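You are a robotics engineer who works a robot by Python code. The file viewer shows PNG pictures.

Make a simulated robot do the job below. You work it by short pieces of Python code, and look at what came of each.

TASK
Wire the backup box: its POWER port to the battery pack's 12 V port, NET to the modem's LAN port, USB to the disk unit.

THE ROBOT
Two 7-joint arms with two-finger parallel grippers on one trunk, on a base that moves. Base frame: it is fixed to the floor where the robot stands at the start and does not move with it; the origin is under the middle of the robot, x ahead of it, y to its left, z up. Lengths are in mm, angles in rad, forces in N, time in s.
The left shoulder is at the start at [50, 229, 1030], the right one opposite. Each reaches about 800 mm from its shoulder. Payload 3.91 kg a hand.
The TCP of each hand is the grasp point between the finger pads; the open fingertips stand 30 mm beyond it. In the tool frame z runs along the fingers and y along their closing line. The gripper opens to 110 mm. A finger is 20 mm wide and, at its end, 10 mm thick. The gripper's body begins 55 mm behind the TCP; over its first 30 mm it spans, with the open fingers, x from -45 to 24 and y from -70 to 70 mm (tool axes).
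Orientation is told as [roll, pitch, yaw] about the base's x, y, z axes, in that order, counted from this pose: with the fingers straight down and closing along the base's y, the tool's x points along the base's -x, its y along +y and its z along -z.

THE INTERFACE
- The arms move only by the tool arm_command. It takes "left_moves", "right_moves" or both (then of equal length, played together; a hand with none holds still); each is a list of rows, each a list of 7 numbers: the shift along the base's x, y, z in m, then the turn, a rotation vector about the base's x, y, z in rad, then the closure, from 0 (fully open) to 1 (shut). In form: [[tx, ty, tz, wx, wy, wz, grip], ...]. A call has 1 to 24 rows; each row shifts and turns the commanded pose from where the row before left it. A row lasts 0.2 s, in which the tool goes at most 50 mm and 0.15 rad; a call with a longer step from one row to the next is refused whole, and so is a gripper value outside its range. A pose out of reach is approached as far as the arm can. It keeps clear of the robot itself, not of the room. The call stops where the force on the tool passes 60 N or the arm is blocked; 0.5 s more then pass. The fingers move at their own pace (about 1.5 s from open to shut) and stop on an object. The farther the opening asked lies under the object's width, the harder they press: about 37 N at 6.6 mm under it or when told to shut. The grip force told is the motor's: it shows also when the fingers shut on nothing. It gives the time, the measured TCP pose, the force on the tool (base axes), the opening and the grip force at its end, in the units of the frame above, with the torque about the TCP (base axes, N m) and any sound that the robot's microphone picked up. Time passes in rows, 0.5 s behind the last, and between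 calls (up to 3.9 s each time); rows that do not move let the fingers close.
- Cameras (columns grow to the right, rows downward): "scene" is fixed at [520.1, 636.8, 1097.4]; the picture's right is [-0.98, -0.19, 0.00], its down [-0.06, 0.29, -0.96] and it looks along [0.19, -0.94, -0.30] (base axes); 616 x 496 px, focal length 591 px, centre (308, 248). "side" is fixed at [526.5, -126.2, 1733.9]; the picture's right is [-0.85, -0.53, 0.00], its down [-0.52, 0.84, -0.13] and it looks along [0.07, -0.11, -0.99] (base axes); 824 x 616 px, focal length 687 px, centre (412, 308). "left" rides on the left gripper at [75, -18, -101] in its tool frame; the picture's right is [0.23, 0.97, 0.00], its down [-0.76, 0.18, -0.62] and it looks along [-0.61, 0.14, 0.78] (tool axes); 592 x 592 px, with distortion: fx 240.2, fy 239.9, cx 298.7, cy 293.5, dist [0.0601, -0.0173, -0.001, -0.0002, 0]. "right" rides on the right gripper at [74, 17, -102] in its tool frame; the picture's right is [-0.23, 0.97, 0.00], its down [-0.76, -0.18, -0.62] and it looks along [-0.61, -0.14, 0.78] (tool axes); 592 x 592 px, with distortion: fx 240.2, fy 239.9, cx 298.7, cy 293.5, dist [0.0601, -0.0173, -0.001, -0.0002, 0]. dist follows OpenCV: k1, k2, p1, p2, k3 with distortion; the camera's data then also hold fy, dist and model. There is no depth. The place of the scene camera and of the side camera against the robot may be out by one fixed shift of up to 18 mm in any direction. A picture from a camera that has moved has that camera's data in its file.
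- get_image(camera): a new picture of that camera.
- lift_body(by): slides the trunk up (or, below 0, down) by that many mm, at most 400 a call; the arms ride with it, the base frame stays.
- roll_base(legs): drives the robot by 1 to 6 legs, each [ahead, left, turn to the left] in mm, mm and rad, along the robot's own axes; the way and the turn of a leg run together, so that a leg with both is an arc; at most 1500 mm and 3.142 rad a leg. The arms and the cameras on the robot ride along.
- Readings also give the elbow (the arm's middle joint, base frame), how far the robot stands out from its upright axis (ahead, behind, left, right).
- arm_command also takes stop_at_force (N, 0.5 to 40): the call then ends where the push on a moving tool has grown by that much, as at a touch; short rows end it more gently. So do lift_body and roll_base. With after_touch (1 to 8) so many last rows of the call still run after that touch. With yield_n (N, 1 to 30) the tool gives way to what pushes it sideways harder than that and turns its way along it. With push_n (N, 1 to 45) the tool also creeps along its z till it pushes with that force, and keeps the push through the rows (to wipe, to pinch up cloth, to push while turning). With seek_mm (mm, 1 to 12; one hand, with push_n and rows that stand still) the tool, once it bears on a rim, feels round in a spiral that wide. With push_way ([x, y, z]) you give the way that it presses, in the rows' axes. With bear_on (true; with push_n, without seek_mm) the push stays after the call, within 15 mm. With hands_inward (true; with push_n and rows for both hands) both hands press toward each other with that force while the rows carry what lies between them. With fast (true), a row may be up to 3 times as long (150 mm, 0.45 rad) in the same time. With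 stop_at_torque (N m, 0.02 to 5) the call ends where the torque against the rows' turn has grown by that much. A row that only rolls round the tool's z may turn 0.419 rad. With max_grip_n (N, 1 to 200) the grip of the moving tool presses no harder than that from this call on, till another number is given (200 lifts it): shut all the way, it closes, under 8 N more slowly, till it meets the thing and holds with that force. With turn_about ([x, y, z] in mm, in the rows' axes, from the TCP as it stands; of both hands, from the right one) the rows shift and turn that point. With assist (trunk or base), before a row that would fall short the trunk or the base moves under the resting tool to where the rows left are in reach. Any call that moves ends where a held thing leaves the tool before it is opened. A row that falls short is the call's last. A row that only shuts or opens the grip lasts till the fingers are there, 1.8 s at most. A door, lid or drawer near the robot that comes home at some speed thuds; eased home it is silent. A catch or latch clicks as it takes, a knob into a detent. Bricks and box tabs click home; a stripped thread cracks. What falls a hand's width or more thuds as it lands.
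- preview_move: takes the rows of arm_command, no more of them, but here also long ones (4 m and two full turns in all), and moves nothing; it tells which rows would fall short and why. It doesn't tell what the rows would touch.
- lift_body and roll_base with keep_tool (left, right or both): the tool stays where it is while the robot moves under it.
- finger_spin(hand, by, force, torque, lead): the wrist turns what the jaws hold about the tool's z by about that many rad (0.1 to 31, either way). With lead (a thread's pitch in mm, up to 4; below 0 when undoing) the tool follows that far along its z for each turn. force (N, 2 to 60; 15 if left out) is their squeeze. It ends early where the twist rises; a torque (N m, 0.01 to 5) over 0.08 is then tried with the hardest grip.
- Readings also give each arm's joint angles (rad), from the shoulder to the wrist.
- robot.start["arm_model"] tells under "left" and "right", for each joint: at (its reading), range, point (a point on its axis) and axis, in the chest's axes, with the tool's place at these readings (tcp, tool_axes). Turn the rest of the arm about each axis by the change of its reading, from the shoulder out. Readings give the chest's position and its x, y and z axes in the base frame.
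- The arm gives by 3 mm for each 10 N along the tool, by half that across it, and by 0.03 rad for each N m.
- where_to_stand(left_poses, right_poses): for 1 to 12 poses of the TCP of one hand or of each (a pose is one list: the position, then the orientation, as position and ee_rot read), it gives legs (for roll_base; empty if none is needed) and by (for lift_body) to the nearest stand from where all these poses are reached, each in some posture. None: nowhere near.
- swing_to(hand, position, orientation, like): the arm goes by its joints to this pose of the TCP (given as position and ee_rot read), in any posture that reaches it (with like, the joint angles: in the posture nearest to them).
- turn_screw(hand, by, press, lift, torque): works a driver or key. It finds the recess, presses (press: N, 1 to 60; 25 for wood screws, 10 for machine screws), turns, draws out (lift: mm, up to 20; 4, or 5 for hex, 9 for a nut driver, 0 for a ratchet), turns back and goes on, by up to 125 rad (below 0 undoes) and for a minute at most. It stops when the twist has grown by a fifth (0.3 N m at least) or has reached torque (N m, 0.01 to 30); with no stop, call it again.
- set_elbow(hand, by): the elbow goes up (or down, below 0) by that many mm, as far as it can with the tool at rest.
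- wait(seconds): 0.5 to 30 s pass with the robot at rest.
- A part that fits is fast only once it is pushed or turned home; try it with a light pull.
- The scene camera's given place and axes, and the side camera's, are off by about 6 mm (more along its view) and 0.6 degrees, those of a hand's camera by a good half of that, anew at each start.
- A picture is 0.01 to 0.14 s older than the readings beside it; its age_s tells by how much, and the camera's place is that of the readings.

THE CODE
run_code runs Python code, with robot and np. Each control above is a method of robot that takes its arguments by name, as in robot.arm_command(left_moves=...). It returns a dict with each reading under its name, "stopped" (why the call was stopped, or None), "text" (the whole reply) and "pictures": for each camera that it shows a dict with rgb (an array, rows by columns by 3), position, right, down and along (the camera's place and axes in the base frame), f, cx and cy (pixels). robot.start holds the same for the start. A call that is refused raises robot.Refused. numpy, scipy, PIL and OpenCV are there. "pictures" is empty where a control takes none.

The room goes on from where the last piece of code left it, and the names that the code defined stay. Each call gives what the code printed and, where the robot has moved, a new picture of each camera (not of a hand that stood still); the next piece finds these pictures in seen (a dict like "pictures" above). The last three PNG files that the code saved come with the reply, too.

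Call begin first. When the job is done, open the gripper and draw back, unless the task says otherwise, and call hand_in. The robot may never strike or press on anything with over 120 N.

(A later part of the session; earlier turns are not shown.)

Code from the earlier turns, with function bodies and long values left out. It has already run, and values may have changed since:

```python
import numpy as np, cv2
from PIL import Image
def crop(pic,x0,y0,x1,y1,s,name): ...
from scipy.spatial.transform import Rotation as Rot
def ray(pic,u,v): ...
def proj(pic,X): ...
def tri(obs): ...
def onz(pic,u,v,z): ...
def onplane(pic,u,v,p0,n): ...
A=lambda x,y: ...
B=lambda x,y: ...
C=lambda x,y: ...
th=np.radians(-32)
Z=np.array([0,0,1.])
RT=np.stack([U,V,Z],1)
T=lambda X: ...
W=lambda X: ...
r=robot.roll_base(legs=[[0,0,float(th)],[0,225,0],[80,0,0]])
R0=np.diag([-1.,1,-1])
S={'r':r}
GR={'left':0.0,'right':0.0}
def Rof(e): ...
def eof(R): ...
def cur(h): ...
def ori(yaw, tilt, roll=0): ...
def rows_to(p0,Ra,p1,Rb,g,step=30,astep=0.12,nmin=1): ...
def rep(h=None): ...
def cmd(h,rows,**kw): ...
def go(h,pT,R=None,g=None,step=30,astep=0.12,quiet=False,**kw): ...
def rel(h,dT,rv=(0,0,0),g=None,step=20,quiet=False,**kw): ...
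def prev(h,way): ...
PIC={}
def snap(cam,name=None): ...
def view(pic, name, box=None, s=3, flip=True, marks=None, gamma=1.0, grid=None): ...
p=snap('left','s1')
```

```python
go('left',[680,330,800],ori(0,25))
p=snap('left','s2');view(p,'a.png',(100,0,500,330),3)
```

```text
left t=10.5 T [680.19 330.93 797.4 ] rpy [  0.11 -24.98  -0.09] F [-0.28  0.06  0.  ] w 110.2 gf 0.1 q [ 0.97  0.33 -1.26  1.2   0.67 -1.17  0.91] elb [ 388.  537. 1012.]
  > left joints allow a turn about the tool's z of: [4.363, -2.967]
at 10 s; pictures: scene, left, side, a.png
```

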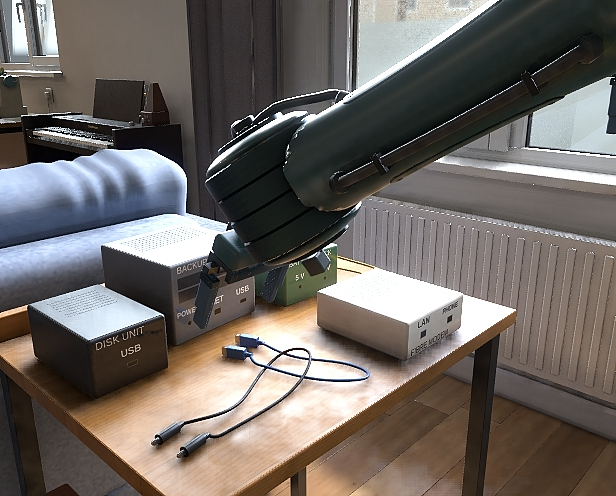

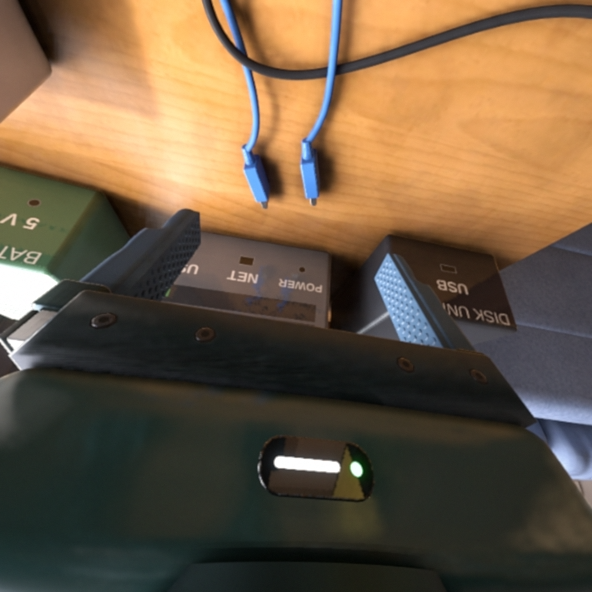

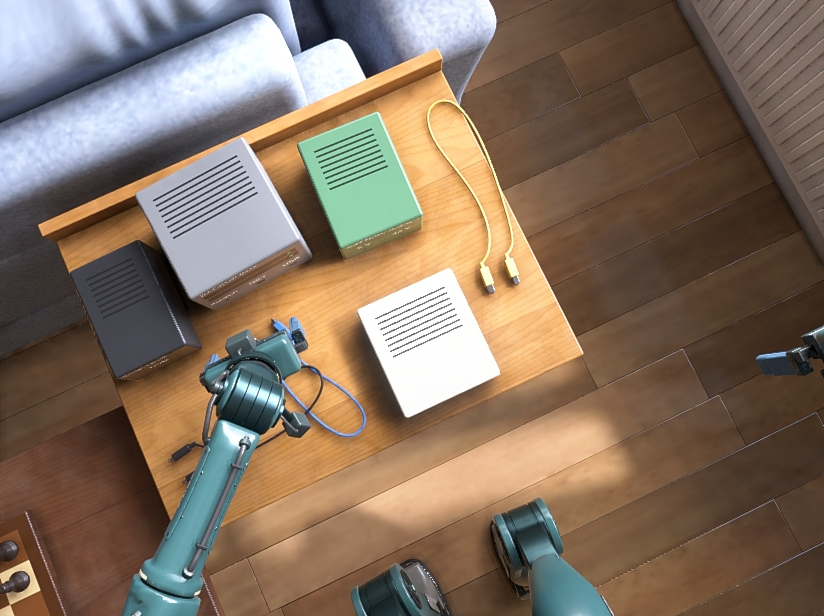

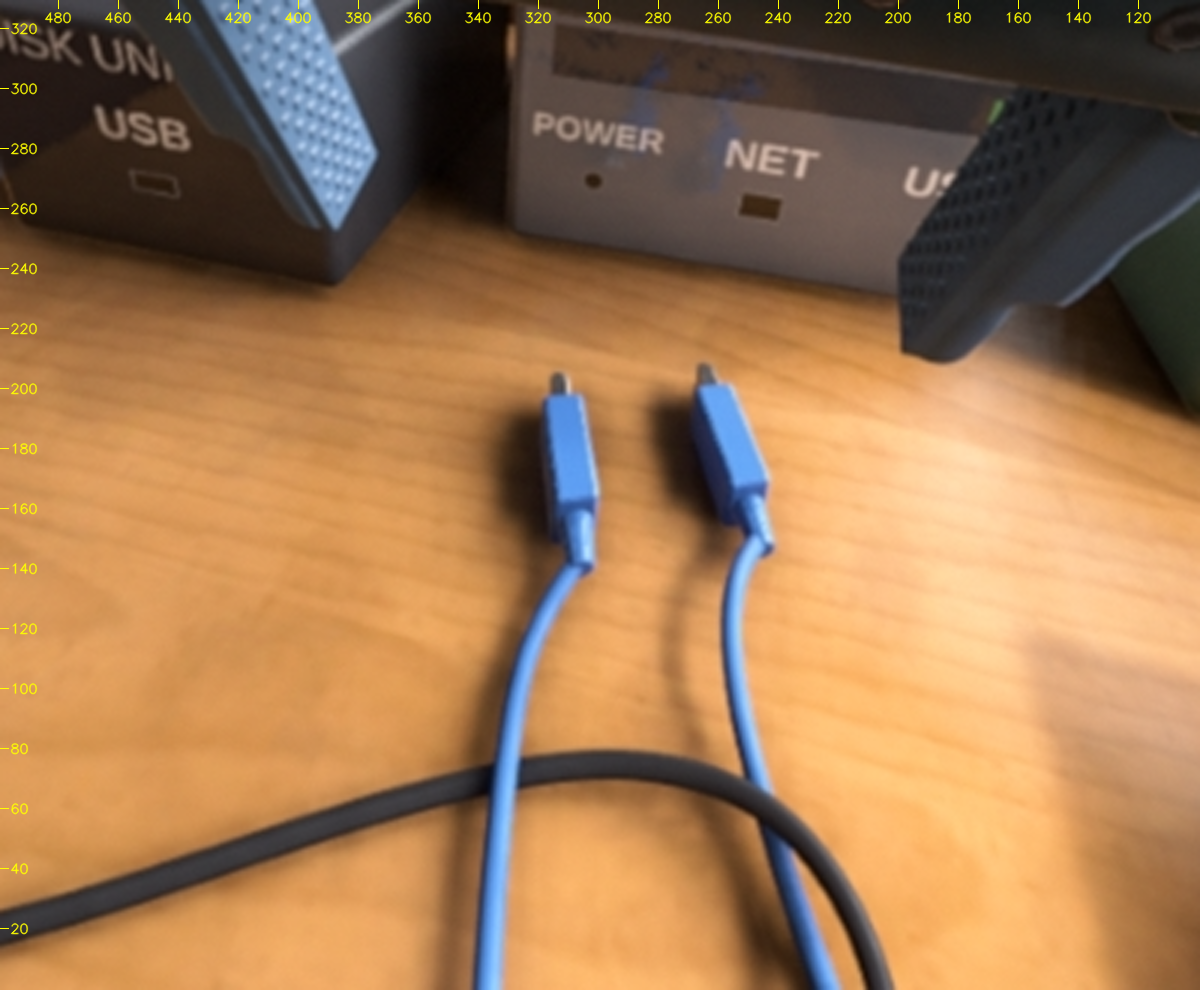

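```python
ZT=703.
# device boxes in table frame: front-face centre (u,v), yaw(deg), width, depth, top z
DEV={'bk':[773,299,4.5,168,168,830],'dk':[723,476,0,106,166,786],'bt':[748,111,-3,126,170,795],'md':[498,120,-1,146,166,770]}
def boxpts(x0,x1,y0,y1,z0,z1,d=10):
    xs=np.linspace(x0,x1,max(2,int((x1-x0)/d)+1));ys=np.linspace(y0,y1,max(2,int((y1-y0)/d)+1));zs=np.linspace(z0,z1,max(2,int((z1-z0)/d)+1))
    return np.array(np.meshgrid(xs,ys,zs)).reshape(3,-1).T
def gpts(h,w):
    s=-1 if h=='left' else 1
    out={'fing':np.vstack([boxpts(-10,10,w/2,w/2+10,0,30,5),boxpts(-10,10,-w/2-10,-w/2,0,30,5),boxpts(-12,12,w/2,w/2+16,-55,0),boxpts(-12,12,-w/2-16,-w/2,-55,0)]),
     'body':np.vstack([boxpts(-26,24,-70,70,-85,-55),boxpts(-45,-20,-25,25,-85,-60),boxpts(-30,30,-72,72,-115,-85),boxpts(-55,-20,-25,25,-115,-75),boxpts(-45,45,-45,45,-235,-115,15)])}
    rr=np.array([-0.23*s,0.97,0]);al=np.array([-0.61,-0.14*s,0.78]);dn=np.cross(al,rr)
    c=boxpts(-17,17,-17,17,-32,3,8)
    out['cam']=np.array([75,18*s,-101])+c@np.stack([rr,dn,al])
    return out
def sdf(XT):
    o={'table':np.where((XT[:,0]>465)&(XT[:,1]>-100)&(XT[:,1]<565),XT[:,2]-ZT,99+0*XT[:,2])}
    for k,(u,v,y,wd,dp,zt) in DEV.items():
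        c,s=np.cos(np.radians(y)),np.sin(np.radians(y))
        a=(XT[:,0]-u)*c+(XT[:,1]-v)*s;b=-(XT[:,0]-u)*s+(XT[:,1]-v)*c
        q=np.stack([np.abs(a-dp/2)-dp/2,np.abs(b)-wd/2,XT[:,2]-zt],1)
        o[k]=np.linalg.norm(np.maximum(q,0),axis=1)+np.minimum(q.max(1),0)
    return o
def clear(h,pT,R,w=110):
    res=[]
    for n,pp in gpts(h,w).items():
        XT=np.array(pT)+T(pp@R.T)
        for k,d in sdf(XT).items(): res.append((round(float(d.min()),1),n,k))
    return sorted(res)[:3]
def pathclear(h,way,w=110,start=None):
    p0,Ra=cur(h) if start is None else (W(start[0]),start[1]);p0=T(p0)
    for pT,R in way:
        rv=Rot.from_matrix(R@Ra.T).as_rotvec();best=None
        for t in np.linspace(0,1,9):
            c=clear(h,p0+(np.array(pT)-p0)*t,Rot.from_rotvec(rv*t).as_matrix()@Ra,w)[0]
            if best is None or c<best: best=c
        print(np.array(pT),best,'end',clear(h,pT,R,w)[:2]);p0,Ra=np.array(pT,float),R
way=[([700,300,770],ori(0,30)),([690,320,770],ori(25,30)),([690,320,780],ori(-30,30)),([660,440,770],ori(0,35)),([660,420,790],ori(-20,20,15)),([660,330,830],ori(0,5)),([670,300,810],ori(10,35,-15)),([680,150,850],ori(0,20)),([690,200,840],ori(-35,20))]
pathclear('left',way)
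prev('left',way);
```

```text
[700 300 770] (34.3, 'fing', 'dk') end [(36.0, 'fing', 'table'), (43.2, 'fing', 'md')]
[690 320 770] (36.0, 'fing', 'table') end [(36.0, 'fing', 'table'), (36.2, 'fing', 'bk')]
[690 320 780] (24.8, 'fing', 'bk') end [(24.8, 'fing', 'bk'), (35.4, 'fing', 'dk')]
[660 440 770] (4.2, 'fing', 'dk') end [(36.7, 'fing', 'table'), (37.6, 'fing', 'dk')]
[660 420 790] (20.9, 'fing', 'dk') end [(20.9, 'fing', 'dk'), (39.6, 'fing', 'table')]
[660 330 830] (20.9, 'fing', 'dk') end [(59.6, 'fing', 'dk'), (80.2, 'fing', 'md')]
[670 300 810] (56.4, 'fing', 'md') end [(56.4, 'fing', 'md'), (60.9, 'fing', 'table')]
[680 150 850] (39.4, 'fing', 'md') end [(51.4, 'fing', 'md'), (55.8, 'fing', 'bt')]
[690 200 840] (34.0, 'fing', 'bk') end [(34.0, 'fing', 'bk'), (38.4, 'fing', 'md')]
every row is in reach
at 10 s; pictures: scene, side
```

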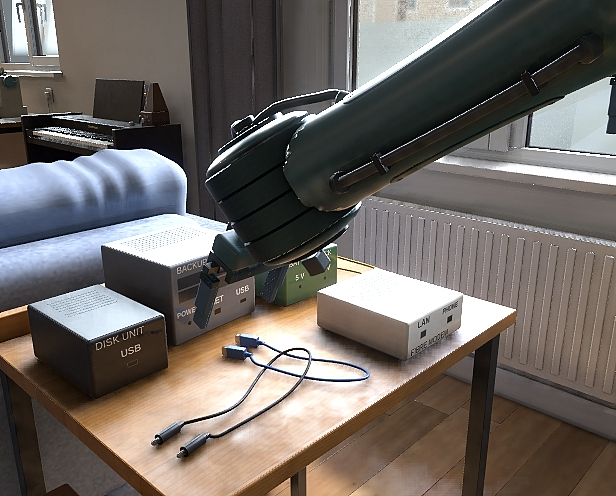

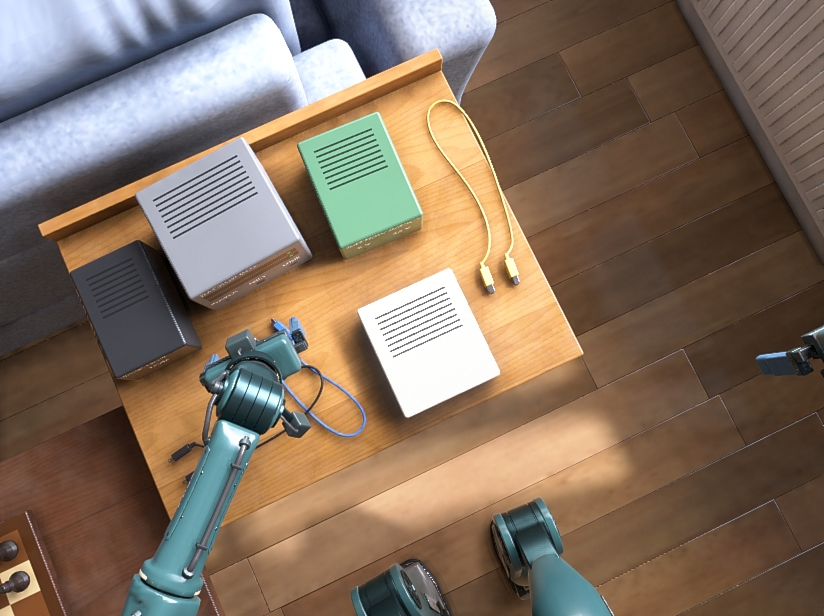

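```python
for n,a,b in [('POWER',(262,230.5),(301.5,269)),('NET',(223,224),(246,260.3)),('dUSB',(354.5,227),(448,268)),('5V',(84.5,181),(34,202.5)),('dkBR',(316,206),(389,234)),('bkBL',(281,221),(329,252)),('blu2tip',(261.5,182),(313,204))]:
    X,e=tri([(PIC['s1'],*a),(PIC['s2'],*b)]);print(n,T(X),e)
```

```text
POWER [764.28 344.   728.87] [0.47, 0.47]
NET [765.7  290.38 730.81] [0.01, 0.01]
dUSB [720.09 465.22 727.95] [0.8, 0.8]
5V [752.28 126.68 724.65] [0.78, 0.78]
dkBR [718.24 410.35 706.75] [0.26, 0.26]
bkBL [759.07 368.73 707.19] [0.63, 0.63]
blu2tip [697.35 336.67 713.6 ] [0.67, 0.67]
at 10 s; pictures: none, as the robot has not moved
```

```python
DEV={'bk':[767,287,4,168,168,822],'dk':[719,464,0,106,166,778],'bt':[748,99,-3,126,170,787],'md':[495,108,-1,146,166,762]}
way=[([695,290,765],ori(0,30)),([680,305,765],ori(25,30)),([675,300,775],ori(-30,30)),([640,340,775],ori(-5,30)),([650,440,765],ori(0,35)),([645,400,790],ori(-20,20,15)),([660,320,830],ori(0,8)),([670,290,810],ori(10,35,-15)),([670,200,850],ori(0,25)),([690,110,835],ori(0,12)),([680,190,835],ori(-35,20))]
pathclear('left',way)
for i,(pT,R) in enumerate(way):
    r=go('left',pT,R,quiet=True)
    if r['stopped']: break
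    snap('left','c%d'%i)
rep('left')
ims=[view(PIC['c%d'%i],None,(0,60,592,350),1) for i in range(len(way))]
ims.append(ims[-1]*0)
Image.fromarray(np.vstack([np.hstack(ims[i:i+3]) for i in range(0,12,3)])).save('a.png')
```

```text
[695 290 765] (22.7, 'fing', 'dk') end [(31.0, 'fing', 'table'), (43.5, 'fing', 'bk')]
[680 305 765] (31.0, 'fing', 'table') end [(31.0, 'fing', 'table'), (40.1, 'fing', 'bk')]
[675 300 775] (31.0, 'fing', 'table') end [(34.9, 'fing', 'bk'), (41.0, 'fing', 'table')]
[640 340 775] (34.9, 'fing', 'bk') end [(41.0, 'fing', 'table'), (50.5, 'fing', 'dk')]
[650 440 765] (31.7, 'fing', 'table') end [(31.7, 'fing', 'table'), (43.6, 'fing', 'dk')]
[645 400 790] (31.7, 'fing', 'table') end [(32.2, 'fing', 'dk'), (39.6, 'fing', 'table')]
[660 320 830] (32.2, 'fing', 'dk') end [(57.1, 'fing', 'dk'), (85.2, 'fing', 'md')]
[670 290 810] (56.9, 'fing', 'dk') end [(60.9, 'fing', 'table'), (63.5, 'fing', 'md')]
[670 200 850] (49.3, 'fing', 'md') end [(57.8, 'fing', 'md'), (70.5, 'fing', 'bt')]
[690 110 835] (44.3, 'fing', 'bt') end [(44.3, 'fing', 'bt'), (48.1, 'fing', 'md')]
[680 190 835] (37.4, 'fing', 'bk') end [(37.4, 'fing', 'bk'), (41.4, 'fing', 'md')]
left t=25.1 T [681.62 194.1  835.2 ] rpy [  0.29 -19.6  -35.04] F [-0.45 -0.04 -0.2 ] w 110.2 gf 0.2 q [ 1.1   0.02 -1.24  0.9   0.93 -1.17  0.24] elb [ 411.  439. 1042.]
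  > left joints allow a turn about the tool's z of: [3.316, -3.142]
at 25 s; pictures: scene, left, side, a.png
```

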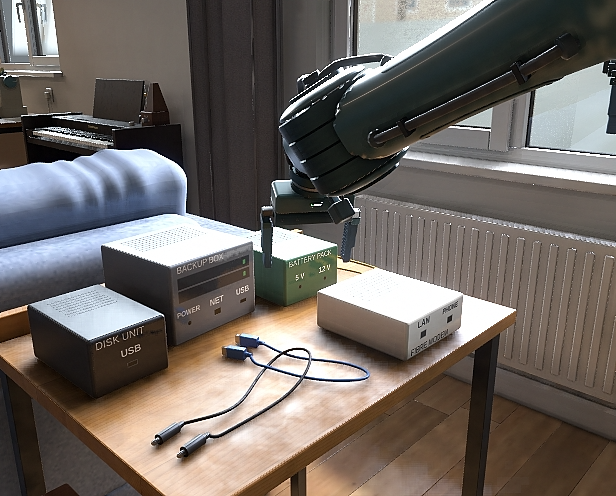

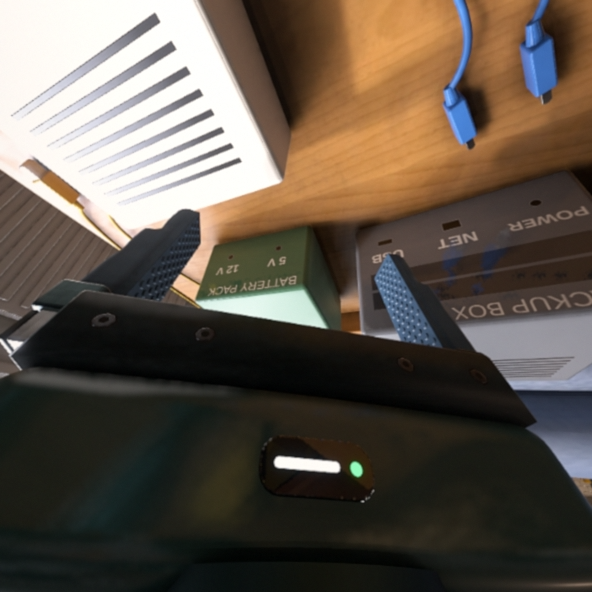

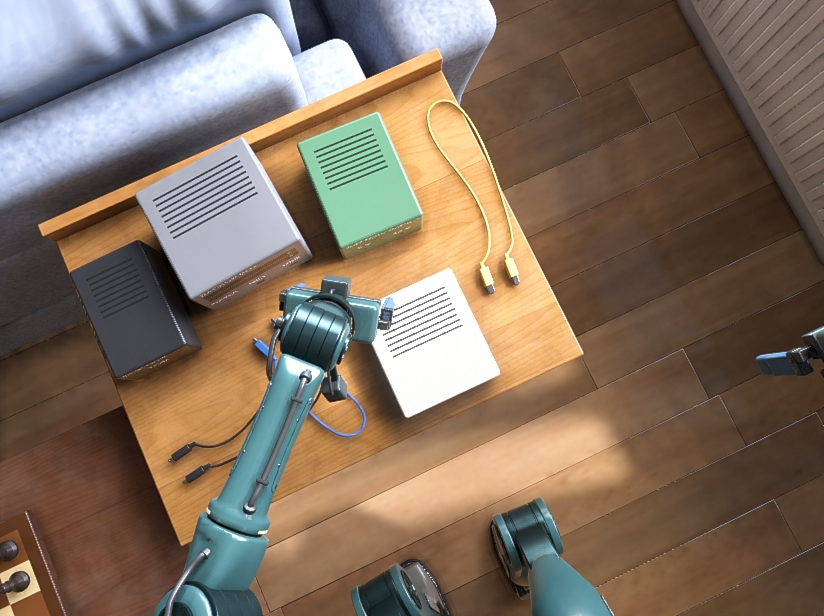

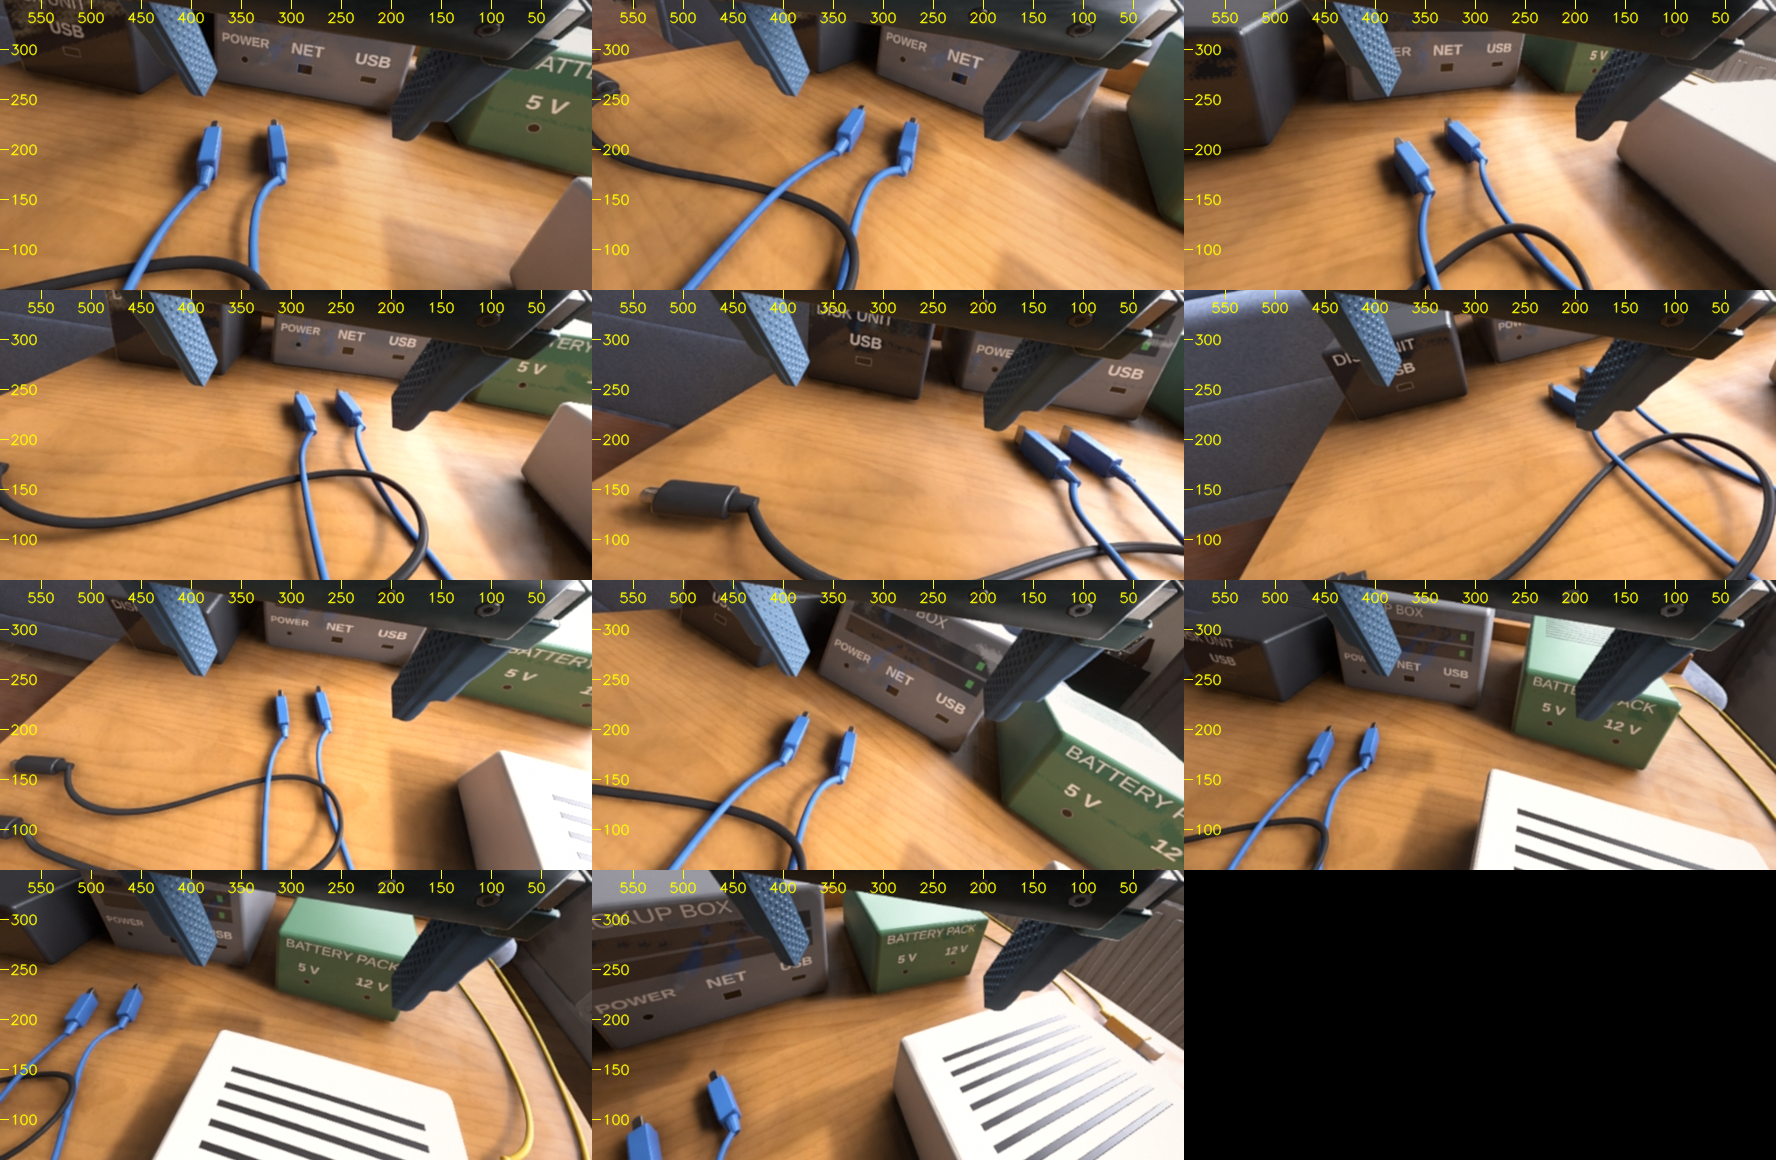

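```python
init={'POWER':[('c0',347,289.5),('c1',281,289),('c6',301.5,296),('c10',535,203),('c3',293,295)],
'NET':[('c0',286.5,280),('c1',224,271),('c2',329,282),('c10',451,225),('c6',250,289)],
'USB':[('c0',223,269),('c2',277,286),('c4',62,244),('c10',385,242),('c7',241,212)],
'dUSB':[('c0',518,298),('c4',320,278.5),('c5',370,253),('s2',448,268)],
'5V':[('c0',58,221),('c3',69,254),('c7',117,116),('c9',284,238),('c10',278,248)],
'12V':[('c8',160,188),('c9',224,222),('c10',230.5,256.5)]}
PT={}
for k,o in init.items():
    X,e=tri([(PIC[n],u,v) for n,u,v in o]);PT[k]=X;print(k,T(X),e)
def rect(pic,X,yaw,half=(15,12),res=0.25):
    # face-plane rectification; x to the right as seen from the front, y down
    n=W([np.cos(np.radians(yaw)),np.sin(np.radians(yaw)),0]);rt=np.cross(n,Z)
    a=np.arange(-half[0],half[0]+1e-6,res);b=np.arange(-half[1],half[1]+1e-6,res)
    aa,bb=np.meshgrid(a,b);Q=X+aa[...,None]*rt-bb[...,None]*Z
    uv=proj(pic,Q.reshape(-1,3)).reshape(*aa.shape,2).astype(np.float32)
    return cv2.remap(pic['rgb'],uv[...,0],uv[...,1],cv2.INTER_CUBIC),aa,bb,rt
YAW={'POWER':4,'NET':4,'USB':4,'dUSB':0,'5V':-3,'12V':-3}
names=['s1','s2']+['c%d'%i for i in range(11)]
rows=[]
for k in PT:
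    rows.append(np.hstack([cv2.putText((255*(rect(PIC[n],PT[k],YAW[k])[0]/255.)**0.6).astype(np.uint8),n,(2,12),0,0.4,(255,255,0)) for n in names]))
Image.fromarray(np.vstack(rows)).save('a.png')
```

```text
POWER [767.71 345.21 728.  ] [1.09, 1.08, 0.62, 2.84, 1.06]
NET [770.66 289.94 728.51] [0.63, 0.36, 2.51, 3.22, 4.04]
USB [774.57 234.97 727.14] [0.74, 0.7, 4.95, 3.64, 4.14]
dUSB [724.8  469.05 725.59] [1.87, 1.75, 2.64, 0.48]
5V [749.78 130.5  728.15] [0.31, 1.15, 2.31, 0.94, 1.78]
12V [749.38  69.08 724.27] [1.25, 1.27, 0.96]
at 25 s; pictures: a.png
```

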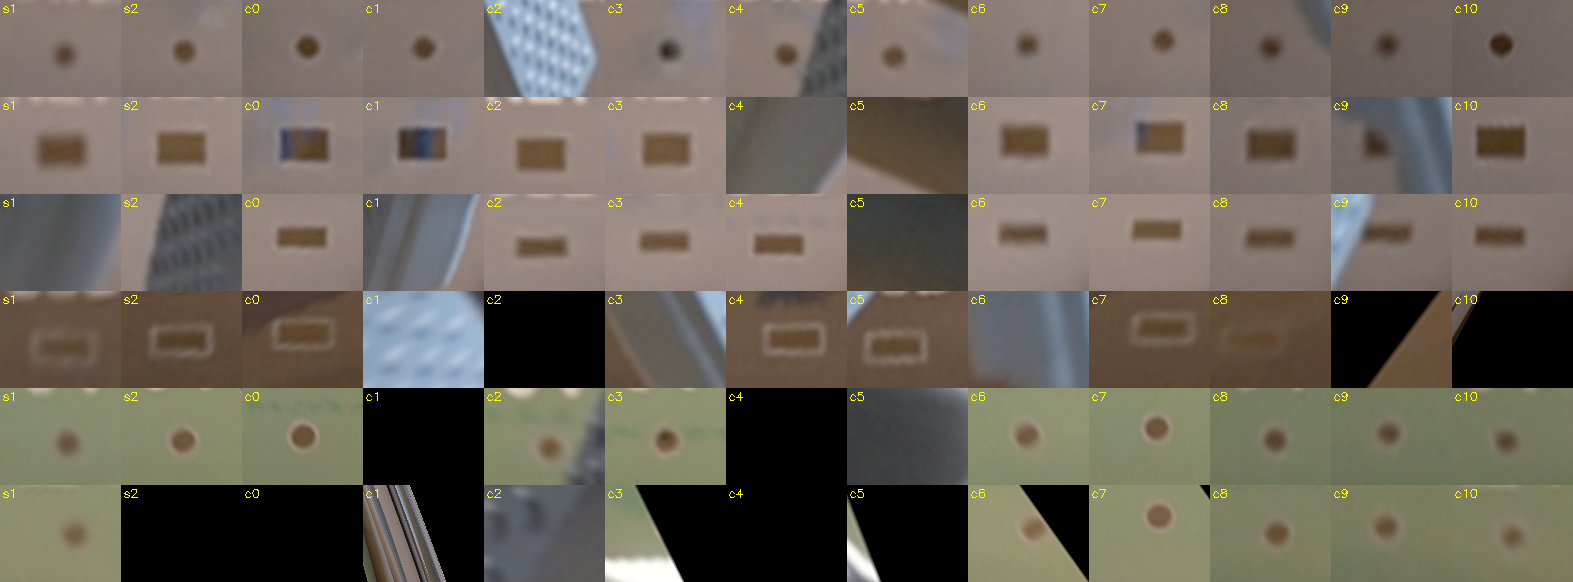

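```python
from scipy.optimize import least_squares
from scipy import ndimage as ndi
from scipy.special import erf
SHAPE={'POWER':('o',2.9),'5V':('o',2.9),'12V':('o',2.9),'NET':('r',6.1,4.1),'USB':('r',6.2,2.45),'dUSB':('r',6.2,2.45),'LAN':('r',6.1,4.1),'PHONE':('r',6.1,4.1)}
def shp(k,a,b,s):
    sh=SHAPE[k];f=lambda d:0.5*(1+erf(d/(s*1.414)))
    if sh[0]=='o': return f(sh[1]-np.hypot(a,b))
    m=f(sh[1]-np.abs(a))*f(sh[2]-np.abs(b))
    if k=='dUSB': return m*1.6-f(sh[1]+1.5-np.abs(a))*f(sh[2]+1.5-np.abs(b))
    return m
def findport(pic,k,X=None,search=4.5):
    X=PT[k] if X is None else X
    im,aa,bb,rt=rect(pic,X,YAW[k],(16,12));g=im.astype(np.float32)[...,1]
    sh=SHAPE[k];hx=sh[1]+3.2;hy=sh[-1]+3.2
    ta,tb=np.meshgrid(np.arange(-int(hx*4),int(hx*4)+1)*.25,np.arange(-int(hy*4),int(hy*4)+1)*.25)
    t=(-shp(k,ta,tb,0.5)).astype(np.float32)
    c=cv2.matchTemplate(g,t,cv2.TM_CCOEFF_NORMED)
    oy,ox=t.shape[0]//2,t.shape[1]//2
    ca=aa[oy:oy+c.shape[0],ox:ox+c.shape[1]];cb=bb[oy:oy+c.shape[0],ox:ox+c.shape[1]]
    c2=np.where((np.abs(ca)<=search)&(np.abs(cb)<=search),c,-1)
    i,j=np.unravel_index(np.argmax(c2),c.shape)
    sub=lambda l,m,r:0.5*(l-r)/(l-2*m+r) if (l-2*m+r)<0 else 0
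    try: a=ca[i,j]+.25*sub(*c[i,j-1:j+2]);b=cb[i,j]+.25*sub(*c[i-1:i+2,j])
    except Exception: a,b=ca[i,j],cb[i,j]
    Q=X+a*rt-b*Z
    return proj(pic,Q),float(c[i,j]),(a,b)
use={'POWER':'s1 s2 c0 c1 c3 c4 c5 c6 c7 c8 c9 c10','NET':'s1 s2 c0 c1 c2 c3 c6 c7 c8 c10','USB':'c0 c2 c3 c4 c6 c7 c8 c10','dUSB':'s1 s2 c0 c4 c5 c7','5V':'s1 s2 c0 c2 c3 c6 c7 c8 c9 c10','12V':'s1 c7 c8 c9 c10'}
OBS=[]
for k,s in use.items():
    for n in s.split():
        uv,c,ab=findport(PIC[n],k);OBS.append((n,k,uv,c))
print([(n,k,round(c,2)) for n,k,uv,c in OBS if c<0.93])
def corr(pic,cal,dv=None):
    Rc=np.stack([pic['right'],pic['down'],pic['along']],1)
    u_,s_,vt=np.linalg.svd(Rc);Rc=u_@vt
    q=dict(pic);R2=Rc@Rot.from_rotvec(cal[3:6]).as_matrix();p=np.array(pic['position'])+Rc@cal[:3]
    if dv is not None:
        # pose noise acts about the TCP
        Rn=Rot.from_rotvec(dv[3:]).as_matrix();tc=np.array(pic['position'])+Rc@np.array([0,0,127.])
        R2=Rn@R2;p=tc+Rn@(p-tc)+dv[:3]
    q['position']=p;q['right'],q['down'],q['along']=R2.T
    return q
def bundle(OBS,PT0,sp=0.6,sr=0.0015,fixcal=None):
    vs=sorted({o[0] for o in OBS});ks=sorted({o[1] for o in OBS});nv=len(vs);nk=len(ks)
    def un(x): return {'L':x[:6],'R':x[6:12]},{k:x[12+3*i:15+3*i] for i,k in enumerate(ks)},{n:x[12+3*nk+6*i:18+3*nk+6*i] for i,n in enumerate(vs)}
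    def res(x):
        cal,pt,dv=un(x);cp={n:corr(PIC[n],cal['R' if n.startswith('r') else 'L'],dv[n]) for n in vs}
        r=[(proj(cp[n],pt[k])-uv)/0.2 for n,k,uv,c in OBS]
        r+=[dv[n]/np.array([sp]*3+[sr]*3) for n in vs]+[cal[c]/np.array([3]*3+[0.007]*3) for c in 'LR']
        return np.concatenate(r)
    x0=np.concatenate([np.zeros(12)]+[PT0[k] for k in ks]+[np.zeros(6*nv)])
    sol=least_squares(res,x0,loss='soft_l1',f_scale=2,x_scale='jac')
    cal,pt,dv=un(sol.x);sd=np.sqrt(np.diag(np.linalg.inv(sol.jac.T@sol.jac)))
    r=sol.fun[:2*len(OBS)]*0.2
    print('rms px',r.std(),'max',np.abs(r).max())
    for c,o in (('L',0),('R',6)): print(c,'cal',cal[c][:3],np.degrees(cal[c][3:]),'sd',sd[o:o+3],np.degrees(sd[o+3:o+6]))
    for i,k in enumerate(ks): print(k,T(pt[k]),'sd',sd[12+3*i:15+3*i])
    D=np.array([dv[n] for n in vs]);print('view noise',D[:,:3].std(0),D[:,3:].std(0)*1000)
    return cal,pt,dv
CAL,pt,DV=bundle(OBS,PT)
```

```text
[('c4', 'POWER', 0.88), ('s1', 'dUSB', 0.83), ('s2', 'dUSB', 0.9), ('c0', 'dUSB', 0.84), ('c5', 'dUSB', 0.92), ('c7', 'dUSB', 0.9)]
rms px 0.06346048377109238 max 0.23138968926298276
L cal [3.17 4.11 0.27] [-0.46 -0.14 -0.29] sd [0.88 1.38 1.03] [0.14 0.12 0.13]
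R cal [ 0. -0. -0.] [-0.  0.  0.] sd [3. 3. 3.] [0.4 0.4 0.4]
12V [749.74  73.55 732.99] sd [0.95 1.04 1.73]
5V [752.78 133.41 732.87] sd [0.89 0.87 1.61]
NET [774.57 293.61 732.47] sd [0.88 0.8  1.49]
POWER [770.81 348.49 732.25] sd [0.89 0.82 1.47]
USB [778.18 238.69 732.71] sd [0.87 0.82 1.52]
dUSB [724.6  470.47 731.73] sd [1.08 0.86 1.49]
view noise [0.69 0.71 0.44] [0.52 0.51 0.86]
at 25 s; pictures: none, as the robot has not moved
```

```python
PT.update(pt);YAW.update({'POWER':3.84,'NET':3.84,'USB':3.84,'5V':-2.9,'12V':-2.9})
# nominal camera in tool frame from a picture + reading
def camtool(pic,p,R):
    q=dict(pic);q['position']=R.T@(np.array(pic['position'])-p)
    for k in ('right','down','along'): q[k]=R.T@np.array(pic[k])
    return q
r=robot.get_image(camera='left');print(r.keys())
pl=r['pictures']['left'];p,R=cur('left')
ct=camtool(pl,p,R);print(ct['position'],ct['right'],ct['down'],ct['along'])
ctc=corr(ct,CAL['L']);print(ctc['position'])
def fmarks(c,w,col):
    m=[]
    for s in (-1,1):
        m.append((proj(c,[[-10,s*w/2,-20],[-10,s*w/2,30],[10,s*w/2,30],[10,s*w/2,-20]]),col))
        m.append((proj(c,[[10,s*w/2,30],[10,s*(w/2+10),30],[10,s*(w/2+10),0]]),col))
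    return m
pp=PIC['c0']
a=view(pp,None,(120,190,220,300),7,marks=fmarks(ct,110,(255,0,0))+fmarks(ctc,110,(0,255,0)),gamma=0.6)
b=view(pp,None,(360,230,460,340),7,marks=fmarks(ct,110,(255,0,0))+fmarks(ctc,110,(0,255,0)),gamma=0.6)
Image.fromarray(np.hstack([b,a])).save('a.png')
```

```text
dict_keys(['stopped', 'text', 'taken', 'pictures'])
[  75.88  -18.67 -100.67] [0.23 0.97 0.  ] [-0.76  0.18 -0.63] [-0.61  0.14  0.78]
[  73.31  -14.81 -103.03]
at 25 s; pictures: a.png
```

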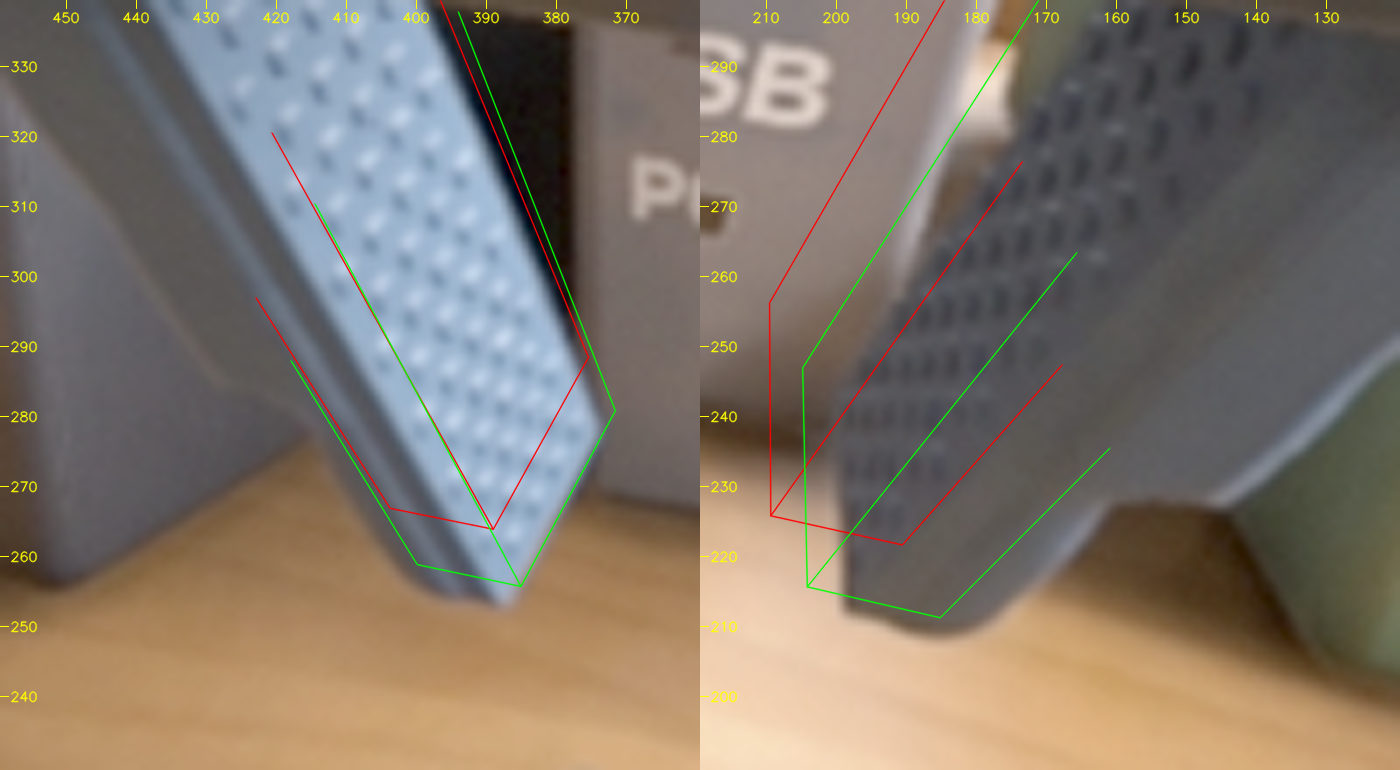

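```python
print(S['r']['pictures'].keys())
for k in S['r']['pictures']:
    if k=='left':
        c=camtool(S['r']['pictures'][k],*cur('left'));print(c['position'],S['r']['pictures'][k]['position'],pl['position'])
DEV={'bk':[774.5,293.6,3.84,168,168,822],'dk':[724.6,470.5,0,106,166,778],'bt':[751.3,103.5,-2.9,126,170,787],'md':[497,112,-1,146,166,762]}
go('left',[660,330,830],ori(0,10),quiet=True)
go('left',[660,440,770],ori(0,0),g=1-14/110)
rel('left',[0,0,0]);
cmd('left',[[0,0,0,0,0,0,GR['left']]]*4);rep('left')
p=snap('left','f14')
CT=[]
ct=camtool(p,*cur('left'));print(ct['position']);ctc=corr(ct,CAL['L'])
w=S['r']['left_grip_width']
view(p,'a.png',(240,200,360,330),7,marks=fmarks(ctc,w,(0,255,0)),gamma=0.6);
```

```text
dict_keys([])
left t=28.4 T [657.4  439.68 771.  ] rpy [-0.23  0.06  0.14] F [ 0.93 -0.36  0.5 ] w 14.4 gf 0.1 q [ 0.98  0.38 -1.11  0.89  1.02 -1.39  0.45] elb [ 386.  552. 1024.]
  > left joints allow a turn about the tool's z of: [3.491, -2.618]
left t=28.7 T [657.4  439.68 771.  ] rpy [-0.11  0.06  0.14] F [-0.55  0.13  0.3 ] w 14.4 gf 0.0 q [ 0.98  0.38 -1.11  0.89  1.02 -1.39  0.45] elb [ 386.  552. 1024.]
  > left joints allow a turn about the tool's z of: [3.491, -2.618]
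left t=29.6 T [657.5  439.51 771.  ] rpy [-0.11  0.06  0.14] F [ 0.   0.  -0.2] w 14.4 gf 0.0 q [ 0.98  0.38 -1.11  0.89  1.02 -1.39  0.45] elb [ 386.  552. 1024.]
  > left joints allow a turn about the tool's z of: [3.491, -2.618]
[ 76.17 -16.86 -99.79]
at 30 s; pictures: scene, left, side, a.png
```

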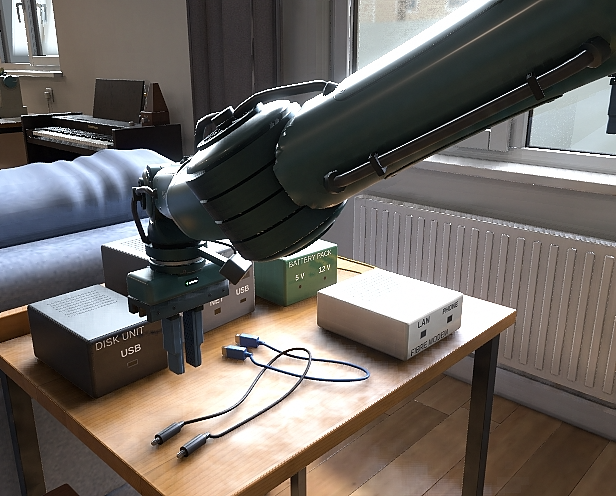

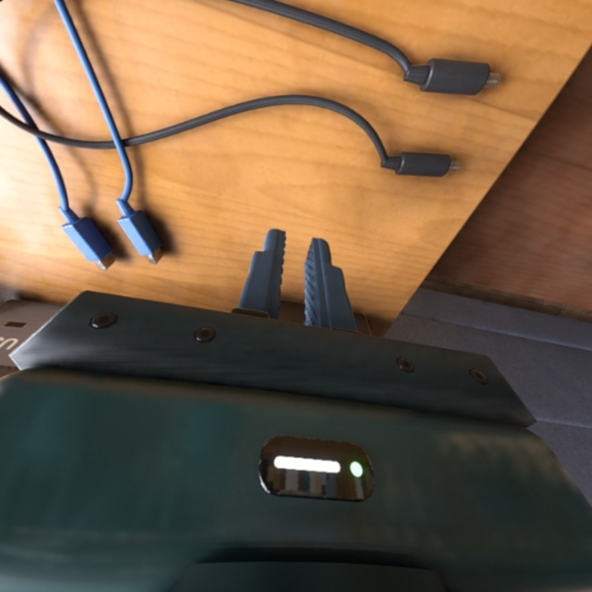

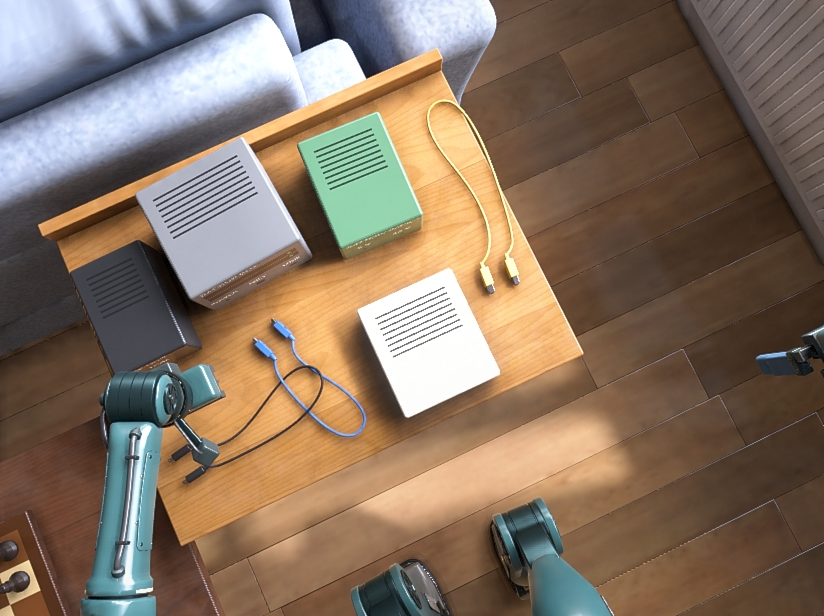

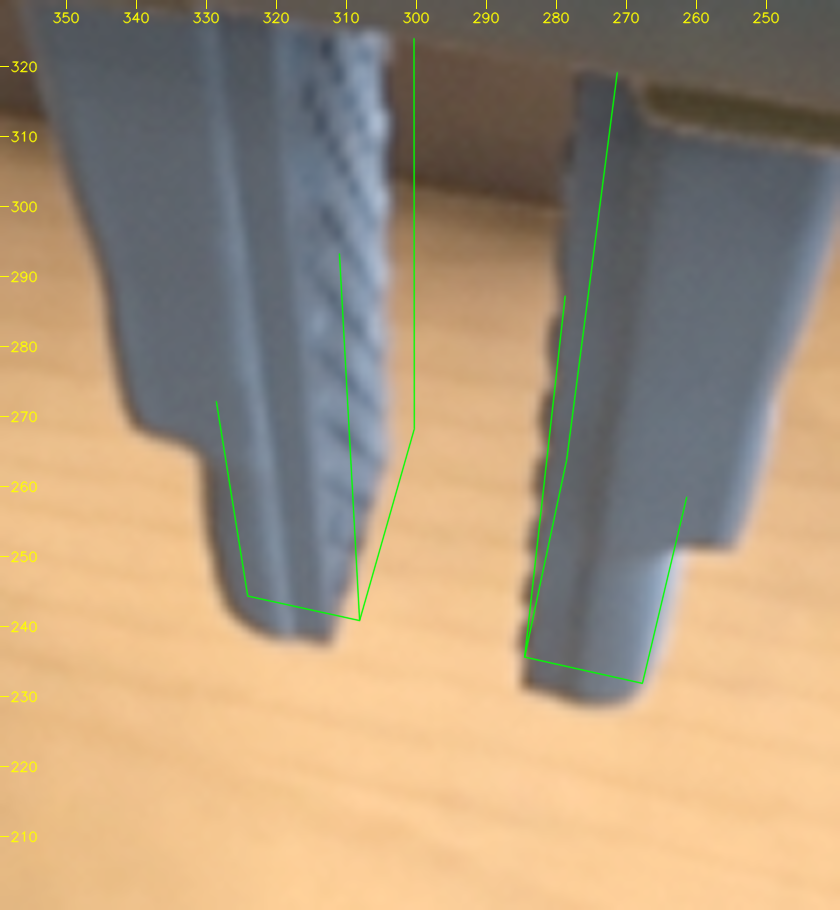

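```python
rel('left',[0,0,-25],quiet=True)
rel('left',[0,0,-30],step=2,stop_at_force=3)
S['r']=robot.wait(seconds=0.5);rep('left')
p=snap('left','touch');print(camtool(p,*cur('left'))['position'])
rel('left',[0,0,30])
```

```text
left t=33.1 T [657.12 441.63 730.4 ] rpy [ 0.   -0.11  0.2 ] F [-0.54  0.49  0.7 ] w 14.4 gf 0.0 q [ 0.96  0.32 -1.15  0.73  1.03 -1.28  0.38] elb [ 384.  531. 1013.]
STOPPED: stopped in row 11 (left hand): the force on the tool changed by as much as was asked; the commanded pose now lies on the row's line, as far along as the tool got
  > left joints allow a turn about the tool's z of: [3.316, -2.793]
  > stopped in row 11 (left hand): the force on the tool changed by as much as was asked; the commanded pose now lies on the row's line, as far along as the tool got
left t=33.6 T [657.12 441.63 730.4 ] rpy [ 0.   -0.11  0.2 ] F [-0.04  0.45  0.3 ] w 14.4 gf 0.1 q [ 0.96  0.32 -1.15  0.73  1.03 -1.28  0.38] elb [ 384.  531. 1013.]
[  75.19  -16.74 -100.95]
left t=34.5 T [657.22 441.1  759.7 ] rpy [ 0.   -0.23  0.2 ] F [-0.89 -0.08  0.1 ] w 14.4 gf 0.1 q [ 0.98  0.37 -1.13  0.85  1.03 -1.36  0.43] elb [ 386.  547. 1022.]
  > left joints allow a turn about the tool's z of: [3.491, -2.618]
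at 34 s; pictures: scene, left, side
```

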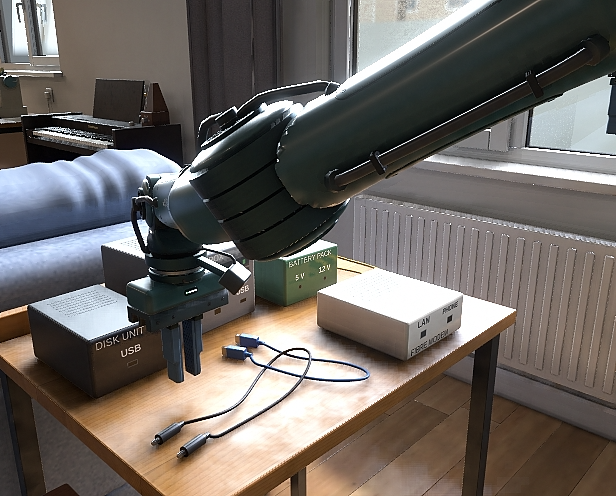

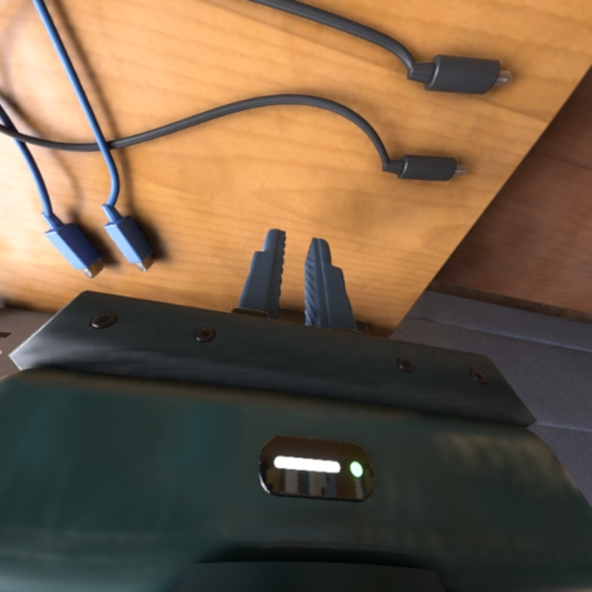

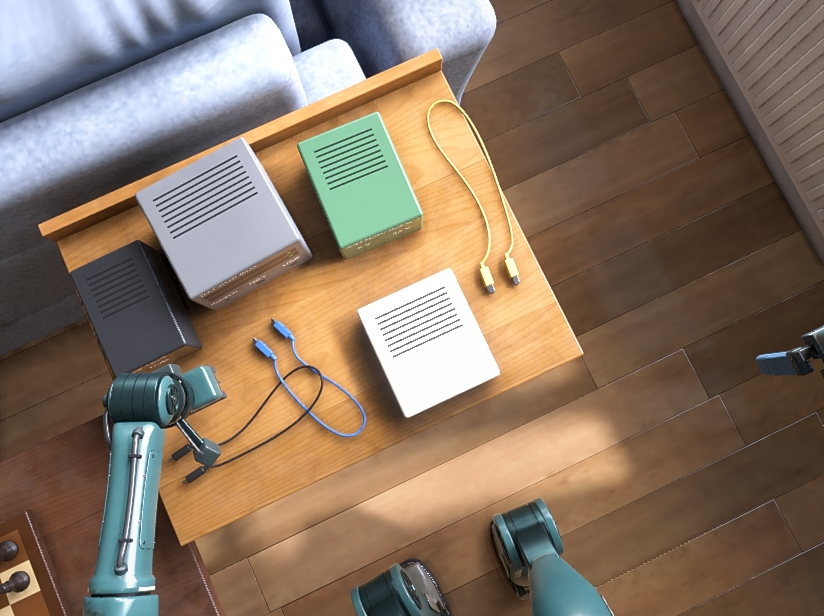

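```python
ZT=700.5
def cp(n): return corr(PIC[n],CAL['R' if n.startswith('r') else 'L'],DV.get(n))
for n,(u,v) in {'b1tip':(467,170),'b1back':(386,166),'b2tip':(512,77),'b2back':(410,70)}.items():
    pass
way=[([620,450,810],ori(0,10)),([575,480,790],ori(88,25))]
pathclear('left',way,40);prev('left',way)
for pT,R in way: go('left',pT,R,g=1-45/110)
p=snap('left','k1');view(p,'a.png',(180,100,420,300),5,gamma=0.7);
```

```text
[620 450 810] (29.2, 'fing', 'table') end [(78.2, 'fing', 'table'), (89.6, 'fing', 'dk')]
[575 480 790] (58.1, 'fing', 'table') end [(58.1, 'fing', 'table'), (96.3, 'body', 'dk')]
every row is in reach
left t=35.6 T [620.5  450.23 812.1 ] rpy [ 0.11 -9.74  0.2 ] F [ 0.76 -0.47 -1.3 ] w 45.4 gf 0.0 q [ 0.9   0.64 -1.1   1.42  0.94 -1.38  0.69] elb [ 347.  625. 1024.]
  > left joints allow a turn about the tool's z of: [3.84, -3.316]
left t=38.7 T [573.96 477.16 789.7 ] rpy [ -0.11 -24.92  87.75] F [-1.14 -1.19 -0.7 ] w 45.4 gf 0.1 q [ 0.75  0.49 -0.99  1.41  0.52 -1.82  2.21] elb [335. 584. 980.]
  > left joints allow a turn about the tool's z of: [5.585, -1.571]
at 39 s; pictures: scene, left, side, a.png
```

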